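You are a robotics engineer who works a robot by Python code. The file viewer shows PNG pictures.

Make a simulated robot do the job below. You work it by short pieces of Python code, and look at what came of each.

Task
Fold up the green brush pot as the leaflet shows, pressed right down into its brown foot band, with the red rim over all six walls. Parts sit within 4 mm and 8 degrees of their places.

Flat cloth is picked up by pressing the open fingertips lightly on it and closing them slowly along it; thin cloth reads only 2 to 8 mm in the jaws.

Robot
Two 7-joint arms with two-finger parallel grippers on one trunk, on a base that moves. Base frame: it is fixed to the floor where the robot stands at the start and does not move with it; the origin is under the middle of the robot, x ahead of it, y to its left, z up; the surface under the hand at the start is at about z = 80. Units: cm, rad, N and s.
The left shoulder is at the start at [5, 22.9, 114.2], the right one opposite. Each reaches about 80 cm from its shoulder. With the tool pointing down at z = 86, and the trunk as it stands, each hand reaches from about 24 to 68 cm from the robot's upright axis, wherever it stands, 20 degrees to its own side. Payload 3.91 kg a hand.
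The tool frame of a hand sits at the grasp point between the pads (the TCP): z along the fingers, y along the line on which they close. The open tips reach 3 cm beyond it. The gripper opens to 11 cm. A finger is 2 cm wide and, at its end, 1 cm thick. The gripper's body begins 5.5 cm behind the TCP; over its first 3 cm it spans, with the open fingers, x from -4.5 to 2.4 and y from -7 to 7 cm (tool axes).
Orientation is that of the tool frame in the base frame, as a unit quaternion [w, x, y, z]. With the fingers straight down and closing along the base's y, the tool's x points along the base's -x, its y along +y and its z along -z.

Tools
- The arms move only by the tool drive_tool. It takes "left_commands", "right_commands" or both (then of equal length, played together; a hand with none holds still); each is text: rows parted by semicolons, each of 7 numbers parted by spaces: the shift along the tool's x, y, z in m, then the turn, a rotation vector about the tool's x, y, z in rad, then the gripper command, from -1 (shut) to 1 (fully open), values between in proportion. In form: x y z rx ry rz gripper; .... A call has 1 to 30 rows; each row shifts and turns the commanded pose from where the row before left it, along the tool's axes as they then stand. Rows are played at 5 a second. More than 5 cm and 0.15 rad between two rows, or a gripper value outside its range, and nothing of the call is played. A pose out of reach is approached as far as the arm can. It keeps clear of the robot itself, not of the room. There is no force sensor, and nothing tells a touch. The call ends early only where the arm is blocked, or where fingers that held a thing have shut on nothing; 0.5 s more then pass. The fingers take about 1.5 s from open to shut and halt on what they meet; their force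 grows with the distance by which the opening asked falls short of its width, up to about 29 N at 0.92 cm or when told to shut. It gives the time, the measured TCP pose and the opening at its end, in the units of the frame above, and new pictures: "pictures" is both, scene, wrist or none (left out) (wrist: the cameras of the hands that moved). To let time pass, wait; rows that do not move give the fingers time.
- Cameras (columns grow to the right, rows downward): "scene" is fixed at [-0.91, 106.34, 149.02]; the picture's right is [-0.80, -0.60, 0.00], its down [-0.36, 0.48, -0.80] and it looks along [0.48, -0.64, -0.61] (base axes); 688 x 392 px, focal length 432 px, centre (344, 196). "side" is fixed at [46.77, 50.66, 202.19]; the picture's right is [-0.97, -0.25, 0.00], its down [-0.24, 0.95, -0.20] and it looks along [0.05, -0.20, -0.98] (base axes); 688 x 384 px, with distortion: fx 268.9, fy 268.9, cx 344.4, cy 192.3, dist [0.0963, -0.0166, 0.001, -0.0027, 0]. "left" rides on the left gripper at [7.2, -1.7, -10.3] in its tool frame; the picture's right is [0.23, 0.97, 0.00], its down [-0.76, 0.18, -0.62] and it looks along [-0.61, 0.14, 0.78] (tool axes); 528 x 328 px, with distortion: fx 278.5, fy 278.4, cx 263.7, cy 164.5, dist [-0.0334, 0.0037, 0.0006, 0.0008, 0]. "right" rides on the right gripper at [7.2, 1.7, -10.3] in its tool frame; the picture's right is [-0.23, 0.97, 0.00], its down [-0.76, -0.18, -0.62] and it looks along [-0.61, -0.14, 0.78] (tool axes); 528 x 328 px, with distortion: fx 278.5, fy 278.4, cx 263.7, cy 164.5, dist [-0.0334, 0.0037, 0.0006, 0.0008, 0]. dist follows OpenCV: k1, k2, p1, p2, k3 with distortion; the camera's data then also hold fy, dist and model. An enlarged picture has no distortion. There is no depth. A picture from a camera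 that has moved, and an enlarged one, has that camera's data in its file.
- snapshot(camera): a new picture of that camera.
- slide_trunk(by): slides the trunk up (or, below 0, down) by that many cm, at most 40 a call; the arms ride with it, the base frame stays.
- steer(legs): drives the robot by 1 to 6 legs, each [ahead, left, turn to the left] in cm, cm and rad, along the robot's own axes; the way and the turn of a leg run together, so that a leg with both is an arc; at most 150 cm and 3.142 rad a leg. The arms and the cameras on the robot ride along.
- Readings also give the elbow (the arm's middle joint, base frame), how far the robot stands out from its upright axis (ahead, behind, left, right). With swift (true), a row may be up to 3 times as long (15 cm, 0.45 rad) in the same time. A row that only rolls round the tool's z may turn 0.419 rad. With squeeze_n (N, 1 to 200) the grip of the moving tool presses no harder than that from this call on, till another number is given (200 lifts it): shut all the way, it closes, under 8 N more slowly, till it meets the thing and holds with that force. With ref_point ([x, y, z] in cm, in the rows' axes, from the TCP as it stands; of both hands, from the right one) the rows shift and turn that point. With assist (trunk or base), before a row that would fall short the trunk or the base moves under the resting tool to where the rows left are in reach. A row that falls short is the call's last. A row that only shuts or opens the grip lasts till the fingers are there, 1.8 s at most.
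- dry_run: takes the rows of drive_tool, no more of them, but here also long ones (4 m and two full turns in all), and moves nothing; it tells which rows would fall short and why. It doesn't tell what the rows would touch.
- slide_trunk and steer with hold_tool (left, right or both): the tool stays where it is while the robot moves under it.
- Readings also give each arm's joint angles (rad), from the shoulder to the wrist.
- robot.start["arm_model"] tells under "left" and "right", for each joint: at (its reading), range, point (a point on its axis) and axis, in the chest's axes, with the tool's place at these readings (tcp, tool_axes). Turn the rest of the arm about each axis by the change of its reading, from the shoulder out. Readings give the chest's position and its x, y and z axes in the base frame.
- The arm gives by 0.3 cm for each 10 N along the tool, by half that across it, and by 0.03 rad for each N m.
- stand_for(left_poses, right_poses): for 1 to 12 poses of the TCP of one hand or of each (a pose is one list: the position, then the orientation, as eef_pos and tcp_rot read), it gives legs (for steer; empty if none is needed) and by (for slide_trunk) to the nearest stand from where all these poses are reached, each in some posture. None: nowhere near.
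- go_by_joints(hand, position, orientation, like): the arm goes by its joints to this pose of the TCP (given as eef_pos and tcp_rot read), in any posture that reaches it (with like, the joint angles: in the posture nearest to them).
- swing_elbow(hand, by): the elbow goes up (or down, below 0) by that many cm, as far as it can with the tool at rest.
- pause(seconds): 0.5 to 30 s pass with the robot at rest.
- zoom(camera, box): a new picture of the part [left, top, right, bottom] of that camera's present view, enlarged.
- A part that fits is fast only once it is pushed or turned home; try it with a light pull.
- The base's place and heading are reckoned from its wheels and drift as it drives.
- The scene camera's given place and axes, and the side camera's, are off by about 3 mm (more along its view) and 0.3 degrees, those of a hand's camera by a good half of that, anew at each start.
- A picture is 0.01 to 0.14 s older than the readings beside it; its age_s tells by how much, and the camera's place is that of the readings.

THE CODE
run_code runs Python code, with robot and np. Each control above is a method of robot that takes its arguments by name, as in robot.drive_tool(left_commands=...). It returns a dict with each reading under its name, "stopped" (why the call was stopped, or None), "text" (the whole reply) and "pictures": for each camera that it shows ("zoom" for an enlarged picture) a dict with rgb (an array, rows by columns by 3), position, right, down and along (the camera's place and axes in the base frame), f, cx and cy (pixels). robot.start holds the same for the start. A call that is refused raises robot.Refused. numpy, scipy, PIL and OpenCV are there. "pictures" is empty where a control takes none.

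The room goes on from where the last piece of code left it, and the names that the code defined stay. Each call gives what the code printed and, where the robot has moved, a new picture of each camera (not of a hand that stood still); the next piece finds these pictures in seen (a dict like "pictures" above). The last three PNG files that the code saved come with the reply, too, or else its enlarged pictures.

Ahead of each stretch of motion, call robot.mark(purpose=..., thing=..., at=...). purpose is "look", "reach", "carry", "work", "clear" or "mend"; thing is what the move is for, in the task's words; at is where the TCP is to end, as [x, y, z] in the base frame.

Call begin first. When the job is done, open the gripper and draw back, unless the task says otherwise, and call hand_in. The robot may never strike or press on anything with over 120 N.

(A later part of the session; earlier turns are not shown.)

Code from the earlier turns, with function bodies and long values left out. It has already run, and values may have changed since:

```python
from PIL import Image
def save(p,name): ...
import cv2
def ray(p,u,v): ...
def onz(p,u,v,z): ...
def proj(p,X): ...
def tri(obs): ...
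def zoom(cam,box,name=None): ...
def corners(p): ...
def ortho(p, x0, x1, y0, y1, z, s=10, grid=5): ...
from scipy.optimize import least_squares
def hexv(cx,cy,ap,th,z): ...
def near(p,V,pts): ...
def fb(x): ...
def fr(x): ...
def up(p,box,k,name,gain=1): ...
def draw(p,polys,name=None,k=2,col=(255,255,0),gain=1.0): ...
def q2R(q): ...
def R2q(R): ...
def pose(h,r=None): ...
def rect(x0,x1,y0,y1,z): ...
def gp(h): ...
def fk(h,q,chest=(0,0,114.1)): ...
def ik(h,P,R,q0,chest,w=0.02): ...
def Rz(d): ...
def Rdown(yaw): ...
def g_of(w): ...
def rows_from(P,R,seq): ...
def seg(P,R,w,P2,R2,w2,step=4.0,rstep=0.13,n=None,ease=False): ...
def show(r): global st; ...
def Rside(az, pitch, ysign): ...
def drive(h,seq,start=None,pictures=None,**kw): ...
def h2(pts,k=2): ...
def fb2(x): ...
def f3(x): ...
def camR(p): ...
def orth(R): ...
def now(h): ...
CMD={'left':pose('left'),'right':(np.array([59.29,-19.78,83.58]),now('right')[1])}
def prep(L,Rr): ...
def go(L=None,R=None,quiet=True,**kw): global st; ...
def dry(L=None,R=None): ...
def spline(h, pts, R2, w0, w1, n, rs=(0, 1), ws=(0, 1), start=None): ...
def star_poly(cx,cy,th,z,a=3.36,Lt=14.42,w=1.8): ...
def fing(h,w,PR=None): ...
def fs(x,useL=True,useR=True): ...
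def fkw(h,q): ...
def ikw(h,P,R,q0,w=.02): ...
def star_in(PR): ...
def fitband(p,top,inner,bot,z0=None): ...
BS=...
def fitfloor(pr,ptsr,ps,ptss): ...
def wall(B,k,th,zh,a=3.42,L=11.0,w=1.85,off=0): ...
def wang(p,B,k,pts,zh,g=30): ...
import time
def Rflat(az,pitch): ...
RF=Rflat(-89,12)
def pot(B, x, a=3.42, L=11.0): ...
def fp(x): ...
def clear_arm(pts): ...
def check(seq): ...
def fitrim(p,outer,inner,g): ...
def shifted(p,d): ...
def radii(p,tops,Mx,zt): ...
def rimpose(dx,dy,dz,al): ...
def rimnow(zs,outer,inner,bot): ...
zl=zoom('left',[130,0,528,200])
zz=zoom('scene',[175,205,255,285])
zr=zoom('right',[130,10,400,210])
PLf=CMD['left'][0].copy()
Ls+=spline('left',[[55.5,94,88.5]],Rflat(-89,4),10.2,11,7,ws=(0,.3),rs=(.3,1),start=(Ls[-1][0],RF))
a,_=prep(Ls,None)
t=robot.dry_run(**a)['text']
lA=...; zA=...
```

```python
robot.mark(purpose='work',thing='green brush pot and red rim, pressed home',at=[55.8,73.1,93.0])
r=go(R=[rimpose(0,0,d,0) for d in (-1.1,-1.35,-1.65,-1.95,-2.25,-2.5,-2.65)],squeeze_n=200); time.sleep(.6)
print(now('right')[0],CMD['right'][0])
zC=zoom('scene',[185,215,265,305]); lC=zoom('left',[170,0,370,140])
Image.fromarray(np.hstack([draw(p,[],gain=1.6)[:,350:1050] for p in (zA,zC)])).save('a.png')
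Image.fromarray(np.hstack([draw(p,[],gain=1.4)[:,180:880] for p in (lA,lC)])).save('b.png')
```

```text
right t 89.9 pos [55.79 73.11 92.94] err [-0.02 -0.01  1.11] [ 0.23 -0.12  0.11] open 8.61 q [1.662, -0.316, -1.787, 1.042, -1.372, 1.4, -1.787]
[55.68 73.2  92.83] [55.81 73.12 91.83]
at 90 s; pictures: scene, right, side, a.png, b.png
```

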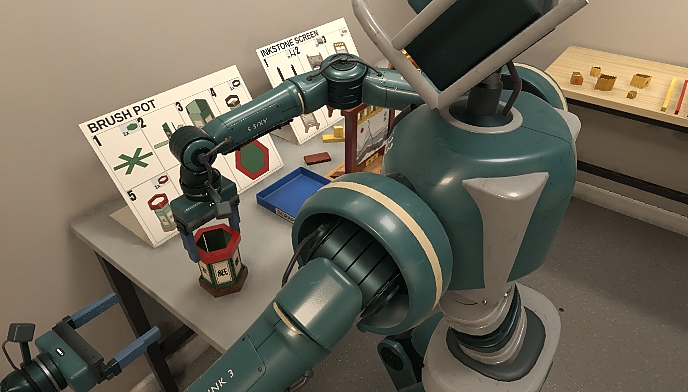

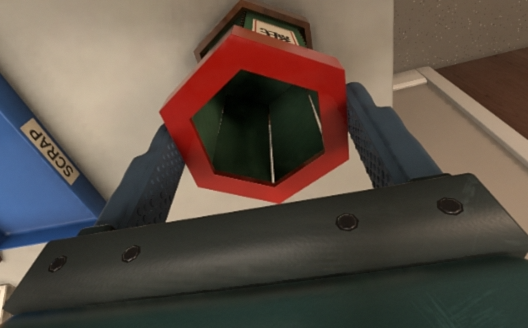

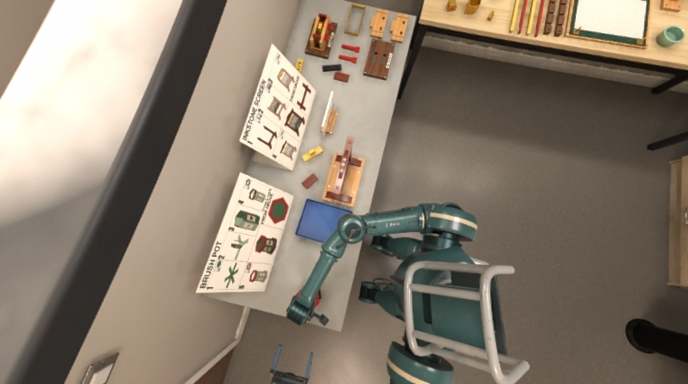

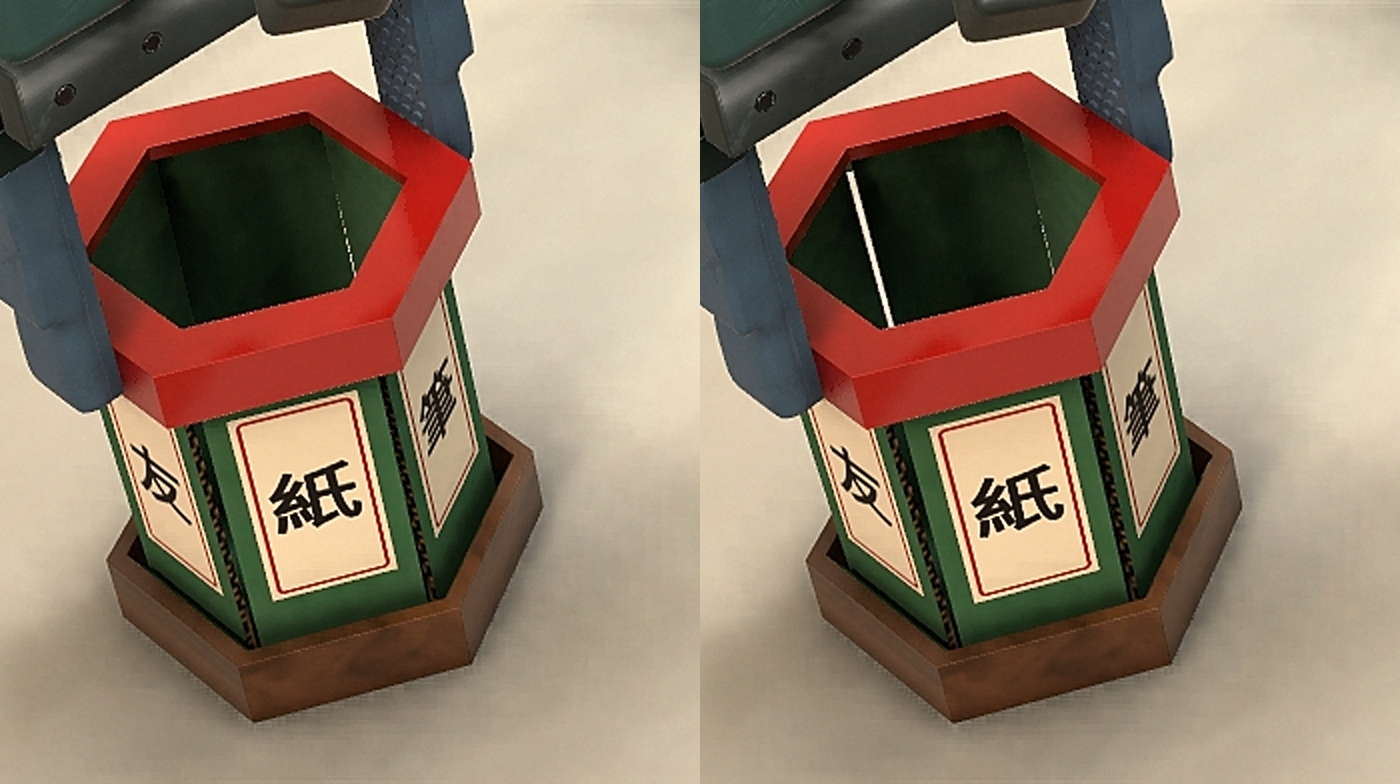

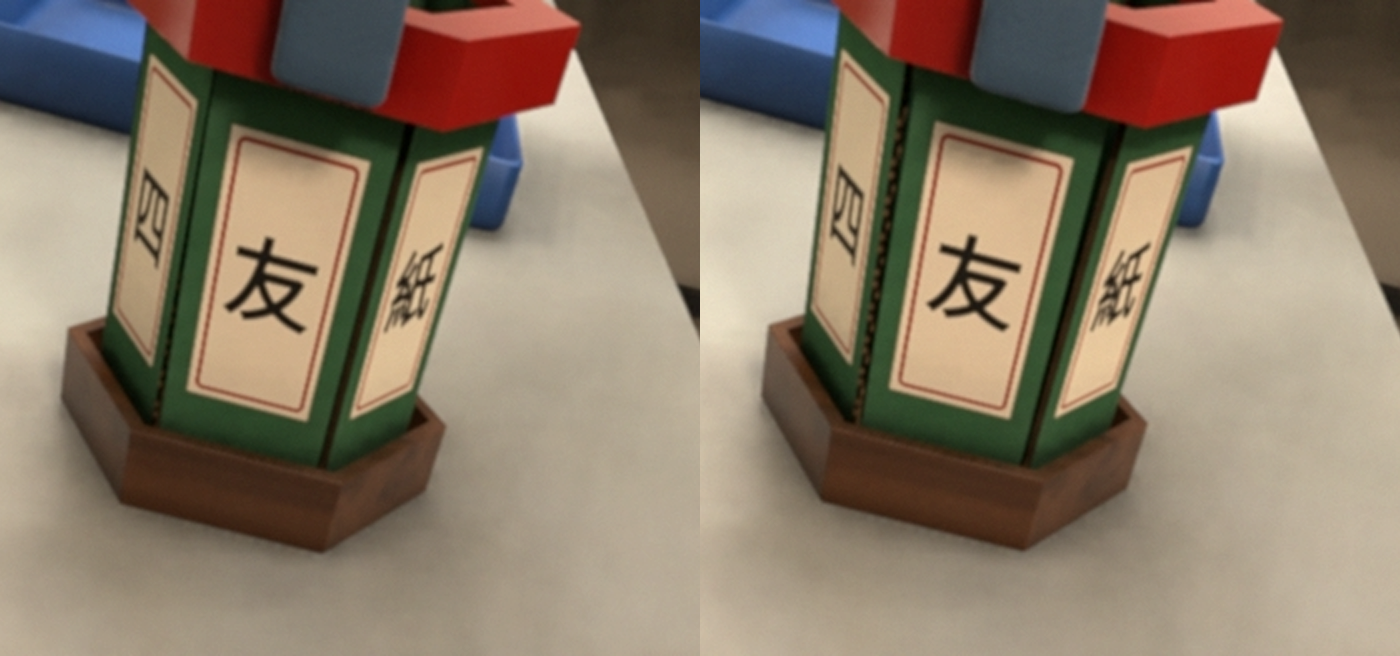

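```python
robot.mark(purpose='clear',thing='red rim',at=[52,60,104])
P,R,_=rimpose(0,0,-1.65,0)
Rs=[rimpose(0,0,-2.1,0),(P,R,0),(P,R,10.6)]+spline('right',[P+[0,0,8],[52,60,104]],R,10.6,11,8,start=(P,R))
a,_=prep(None,Rs); t=robot.dry_run(**a)['text']; print(t,[p for p,_,_ in Rs[3:7]])
if 'short' not in t:
    r=go(R=Rs); time.sleep(1.5)
    zD=zoom('scene',[185,215,265,305]); lD=zoom('left',[170,0,370,140])
    Image.fromarray(np.hstack([draw(p,[],gain=1.6)[:,350:1050] for p in (zC,zD)])).save('a.png')
    Image.fromarray(np.hstack([draw(p,[],gain=1.4)[:,180:880] for p in (lC,lD)])).save('b.png')
    zE=zoom('side',[288,280,332,312]); _=draw(zE,[],'c.png',gain=1.5)
```

```text
every row is in reach [array([55.78, 73.01, 94.27]), array([55.59, 72.35, 96.41]), array([55.14, 70.82, 98.69]), array([ 54.48,  68.53, 100.6 ])]
right t 93.0 pos [ 51.99  60.09 103.95] err [-0.01  0.09 -0.05] [-0.11  0.35  0.11] open 11.0 q [1.904, 0.159, -1.662, 1.658, -1.241, 1.51, -1.648]
at 93 s; pictures: scene, right, side, a.png, b.png, c.png
```

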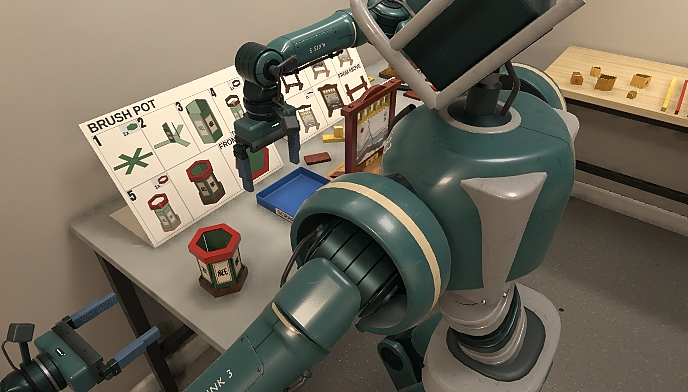

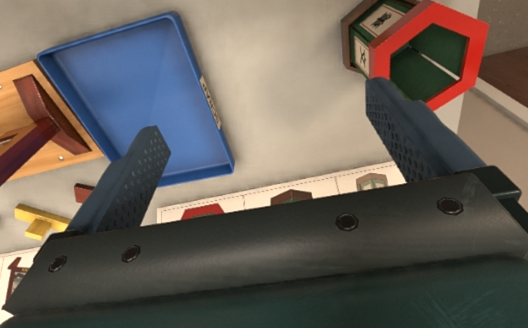

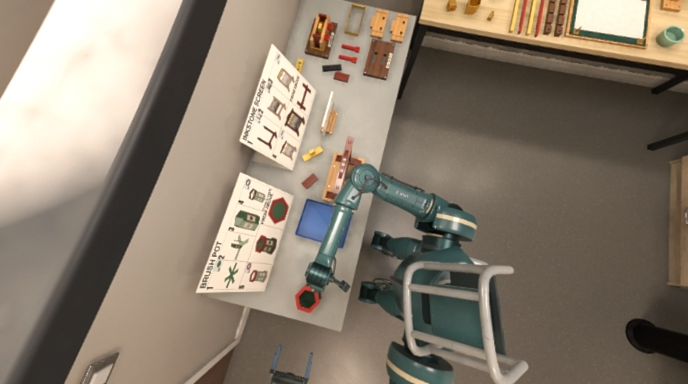

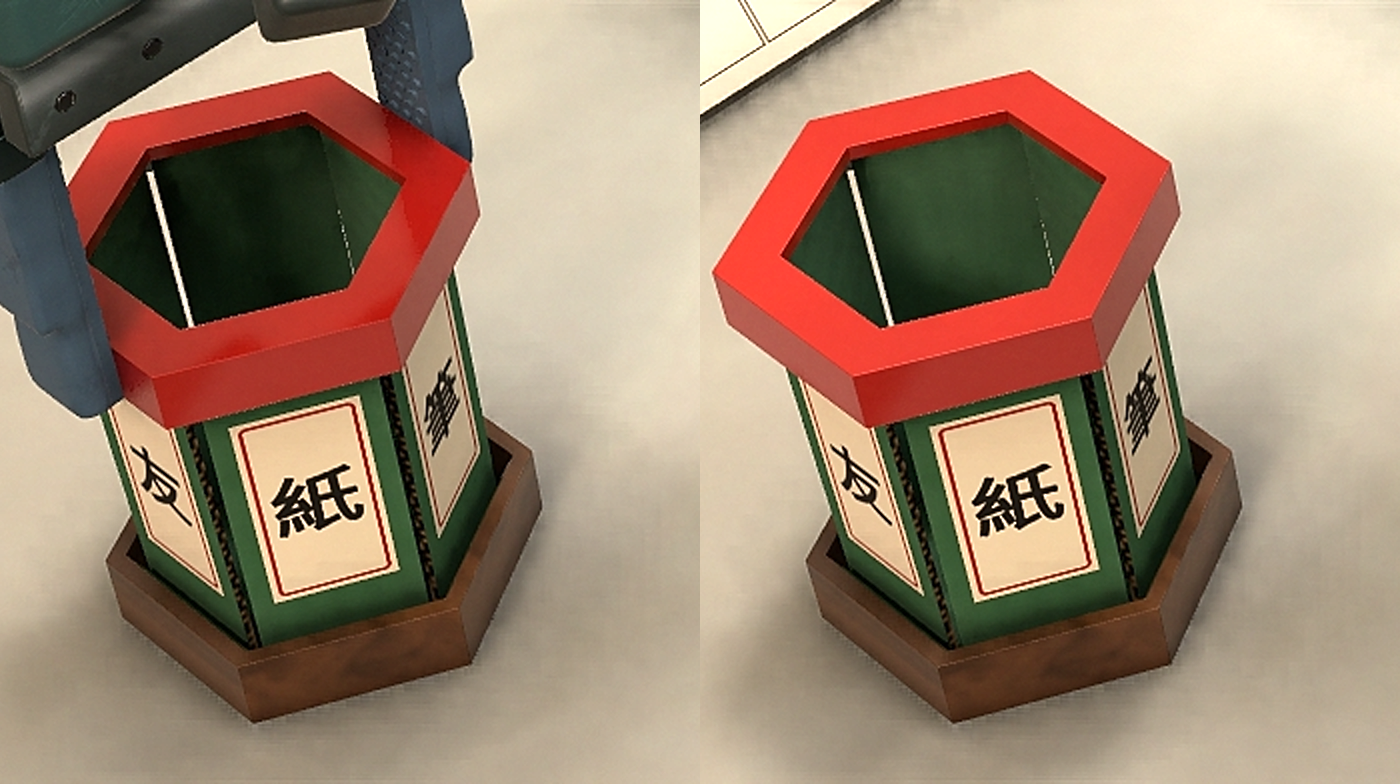

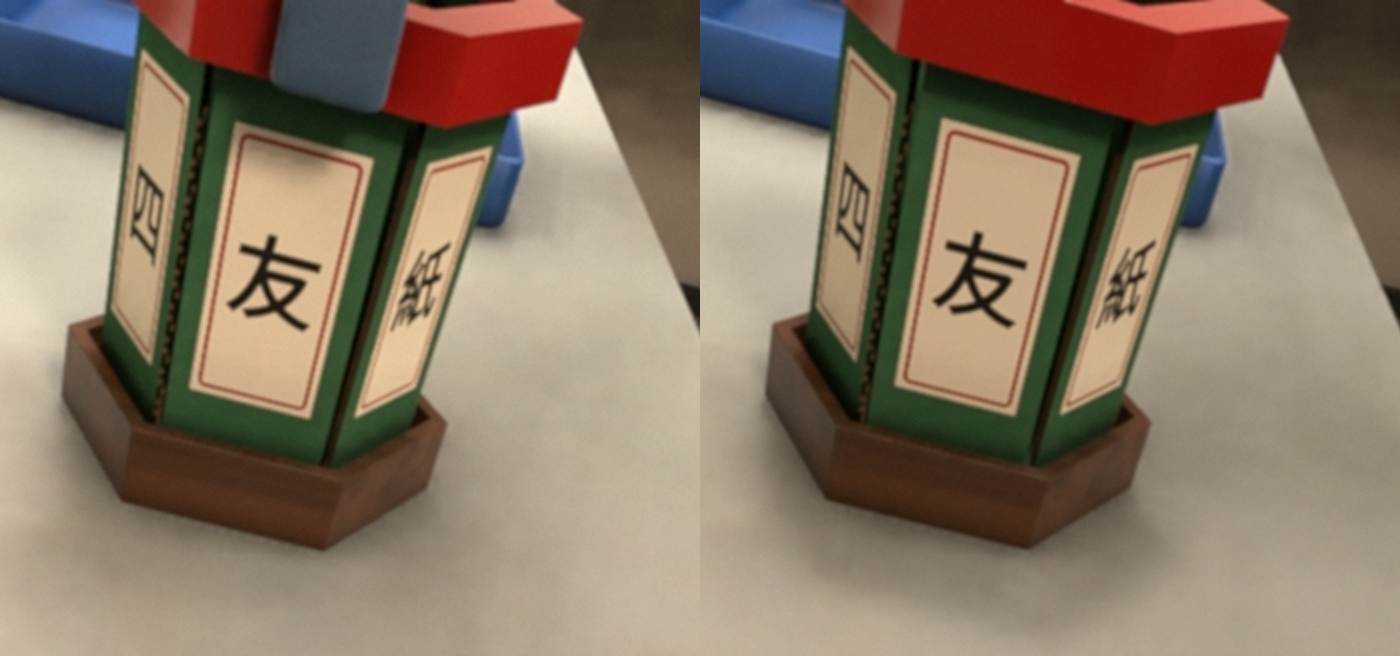

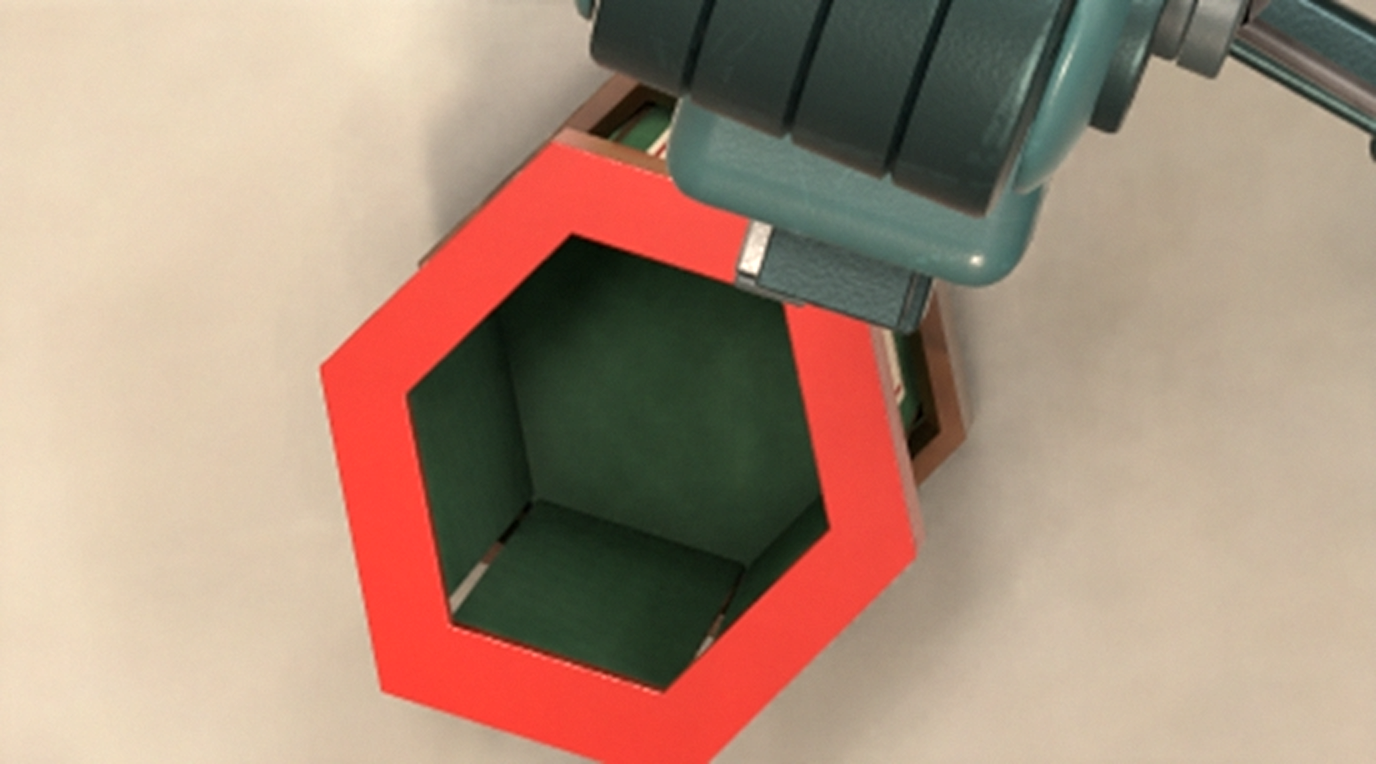

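```python
r=robot.pause(seconds=3)
zF=zoom('scene',[185,215,265,305])
sh=lambda pts:[(u-700+350,v) for u,v in pts]
Bf=fitband(zF,sh([(807,562),(941,664),(1161,608),(1232,450)]),[],sh([(823,613),(953,722),(1171,664),(1242,504)]),z0=BS[3])
def f(x):
    return near(zF,hexv(x[0],x[1],4.3,x[2],BS[3]+11.35),h2(sh([(1030,70),(1171,162),(1090,317),(854,374),(713,271),(809,120)])))
s=least_squares(f,[Bf[0],Bf[1],Bf[2]]); print('rim - band',s.x[:2]-Bf[:2],np.degrees(s.x[2]-Bf[2]),np.abs(s.fun).max())
Image.fromarray(np.hstack([draw(p,[hexv(Bf[0],Bf[1],4.3,Bf[2],BS[3]+11.35)],gain=1.6)[:,350:1050] for p in (zD,zF)])).save('a.png')
a=robot.start['pictures']['side']['rgb'][:345,190:430]; b=robot.snapshot(camera='side')['pictures']['side']['rgb'][:345,190:430]
Image.fromarray(cv2.resize(np.hstack([a,b]),None,fx=2.5,fy=2.5,interpolation=cv2.INTER_CUBIC)).save('b.png')
_=draw(zoom('right',[320,0,520,125]),[],'c.png',gain=1.6)
```

```text
[55.69 72.45 -0.04 80.58] -2.4692950683152666 0.0914612028276777
rim - band [0.01 0.13] 0.27186917164351665 0.030578629606024095
at 96 s; pictures: scene, side, a.png, b.png, c.png
```

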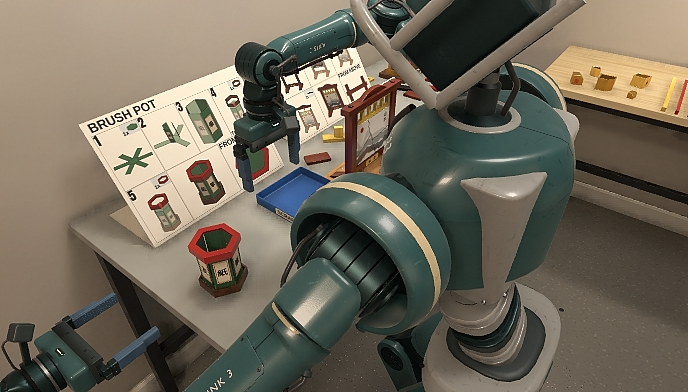

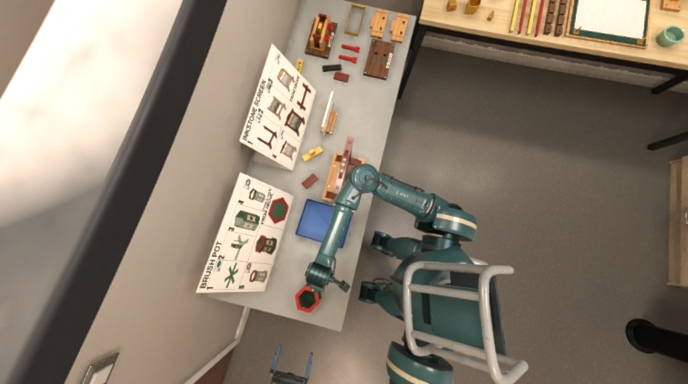

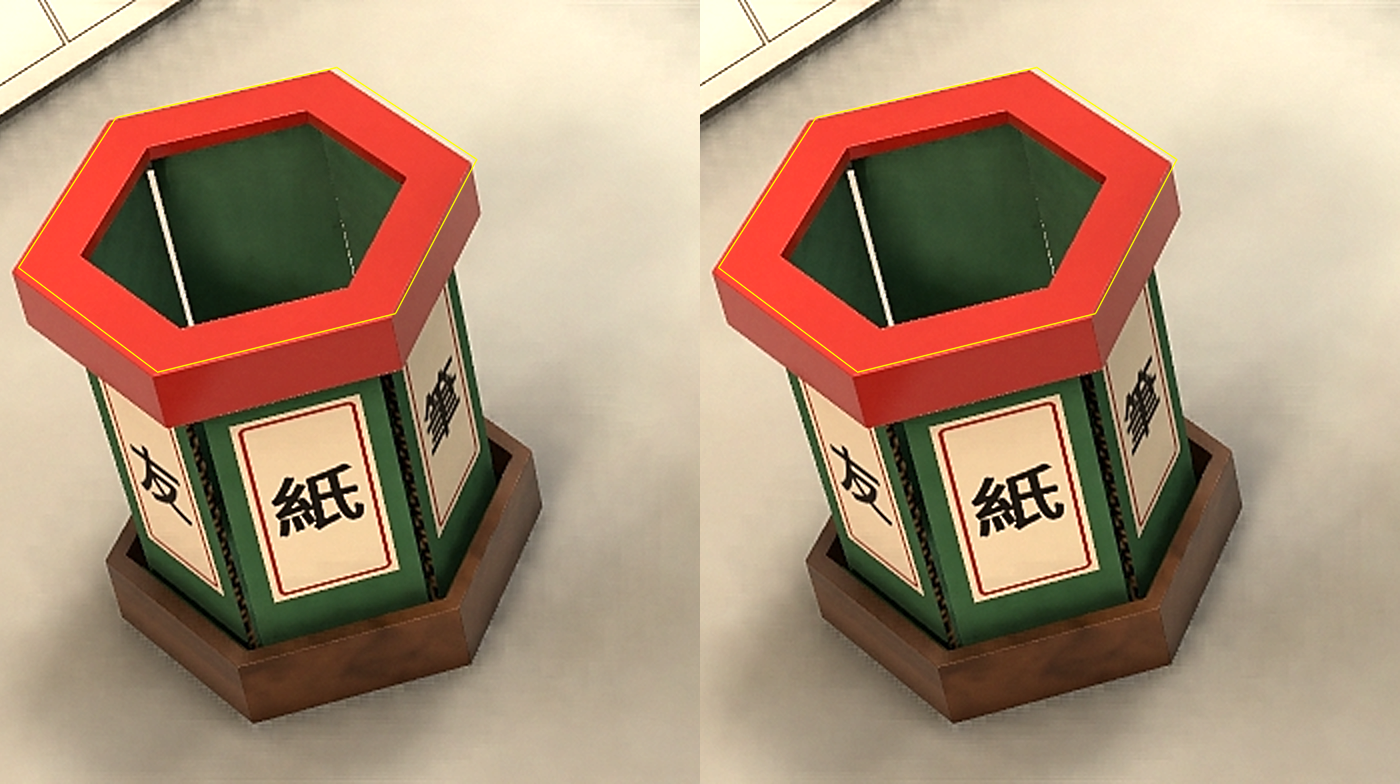

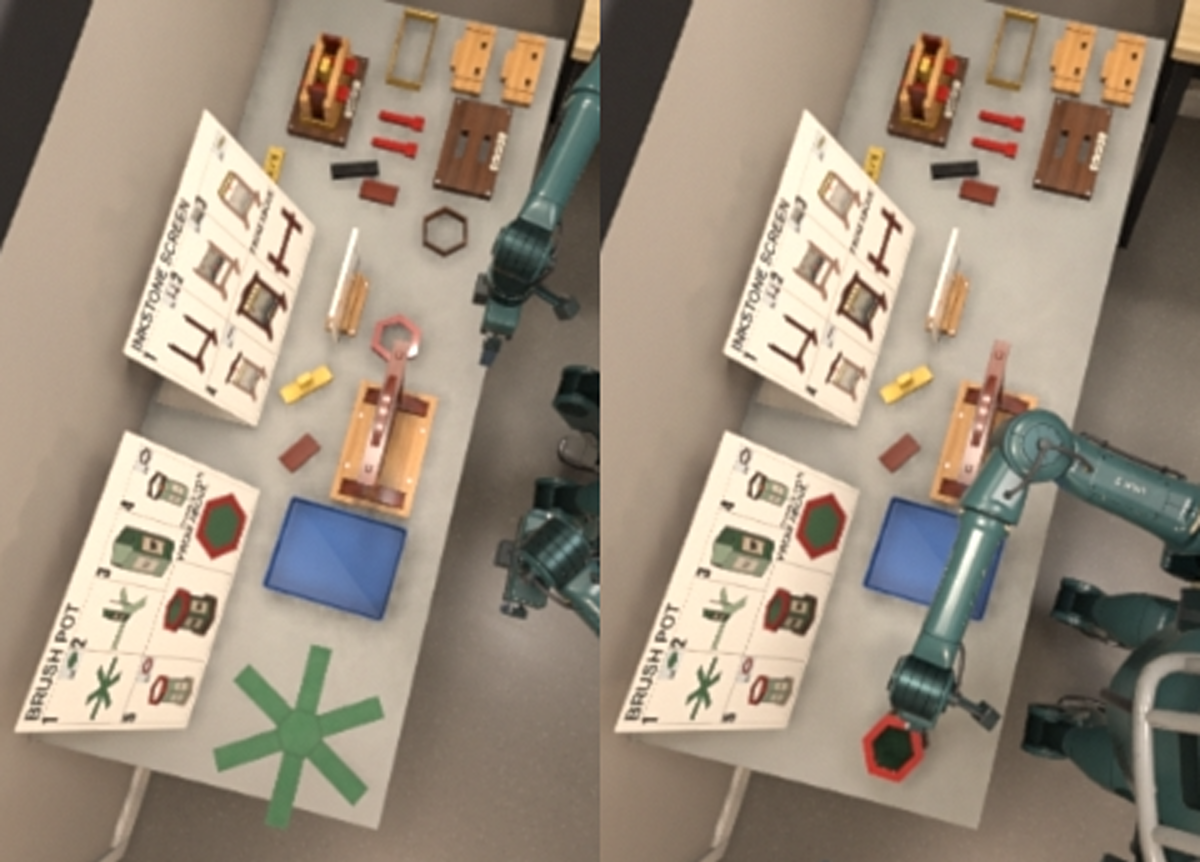

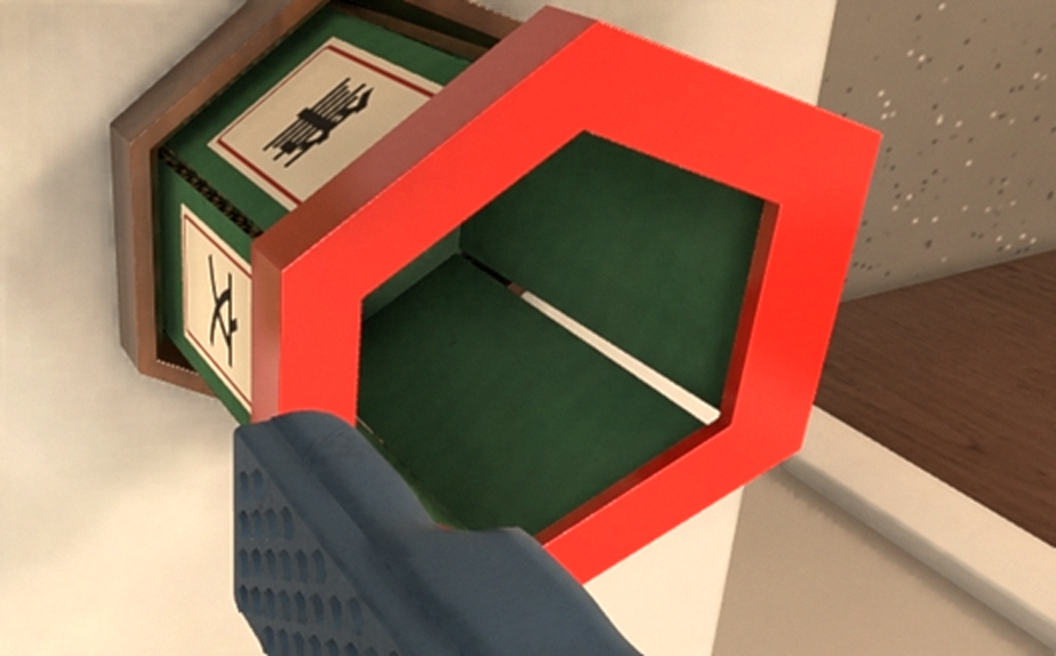

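Request:
hand_in()

```text
Handed in.
```

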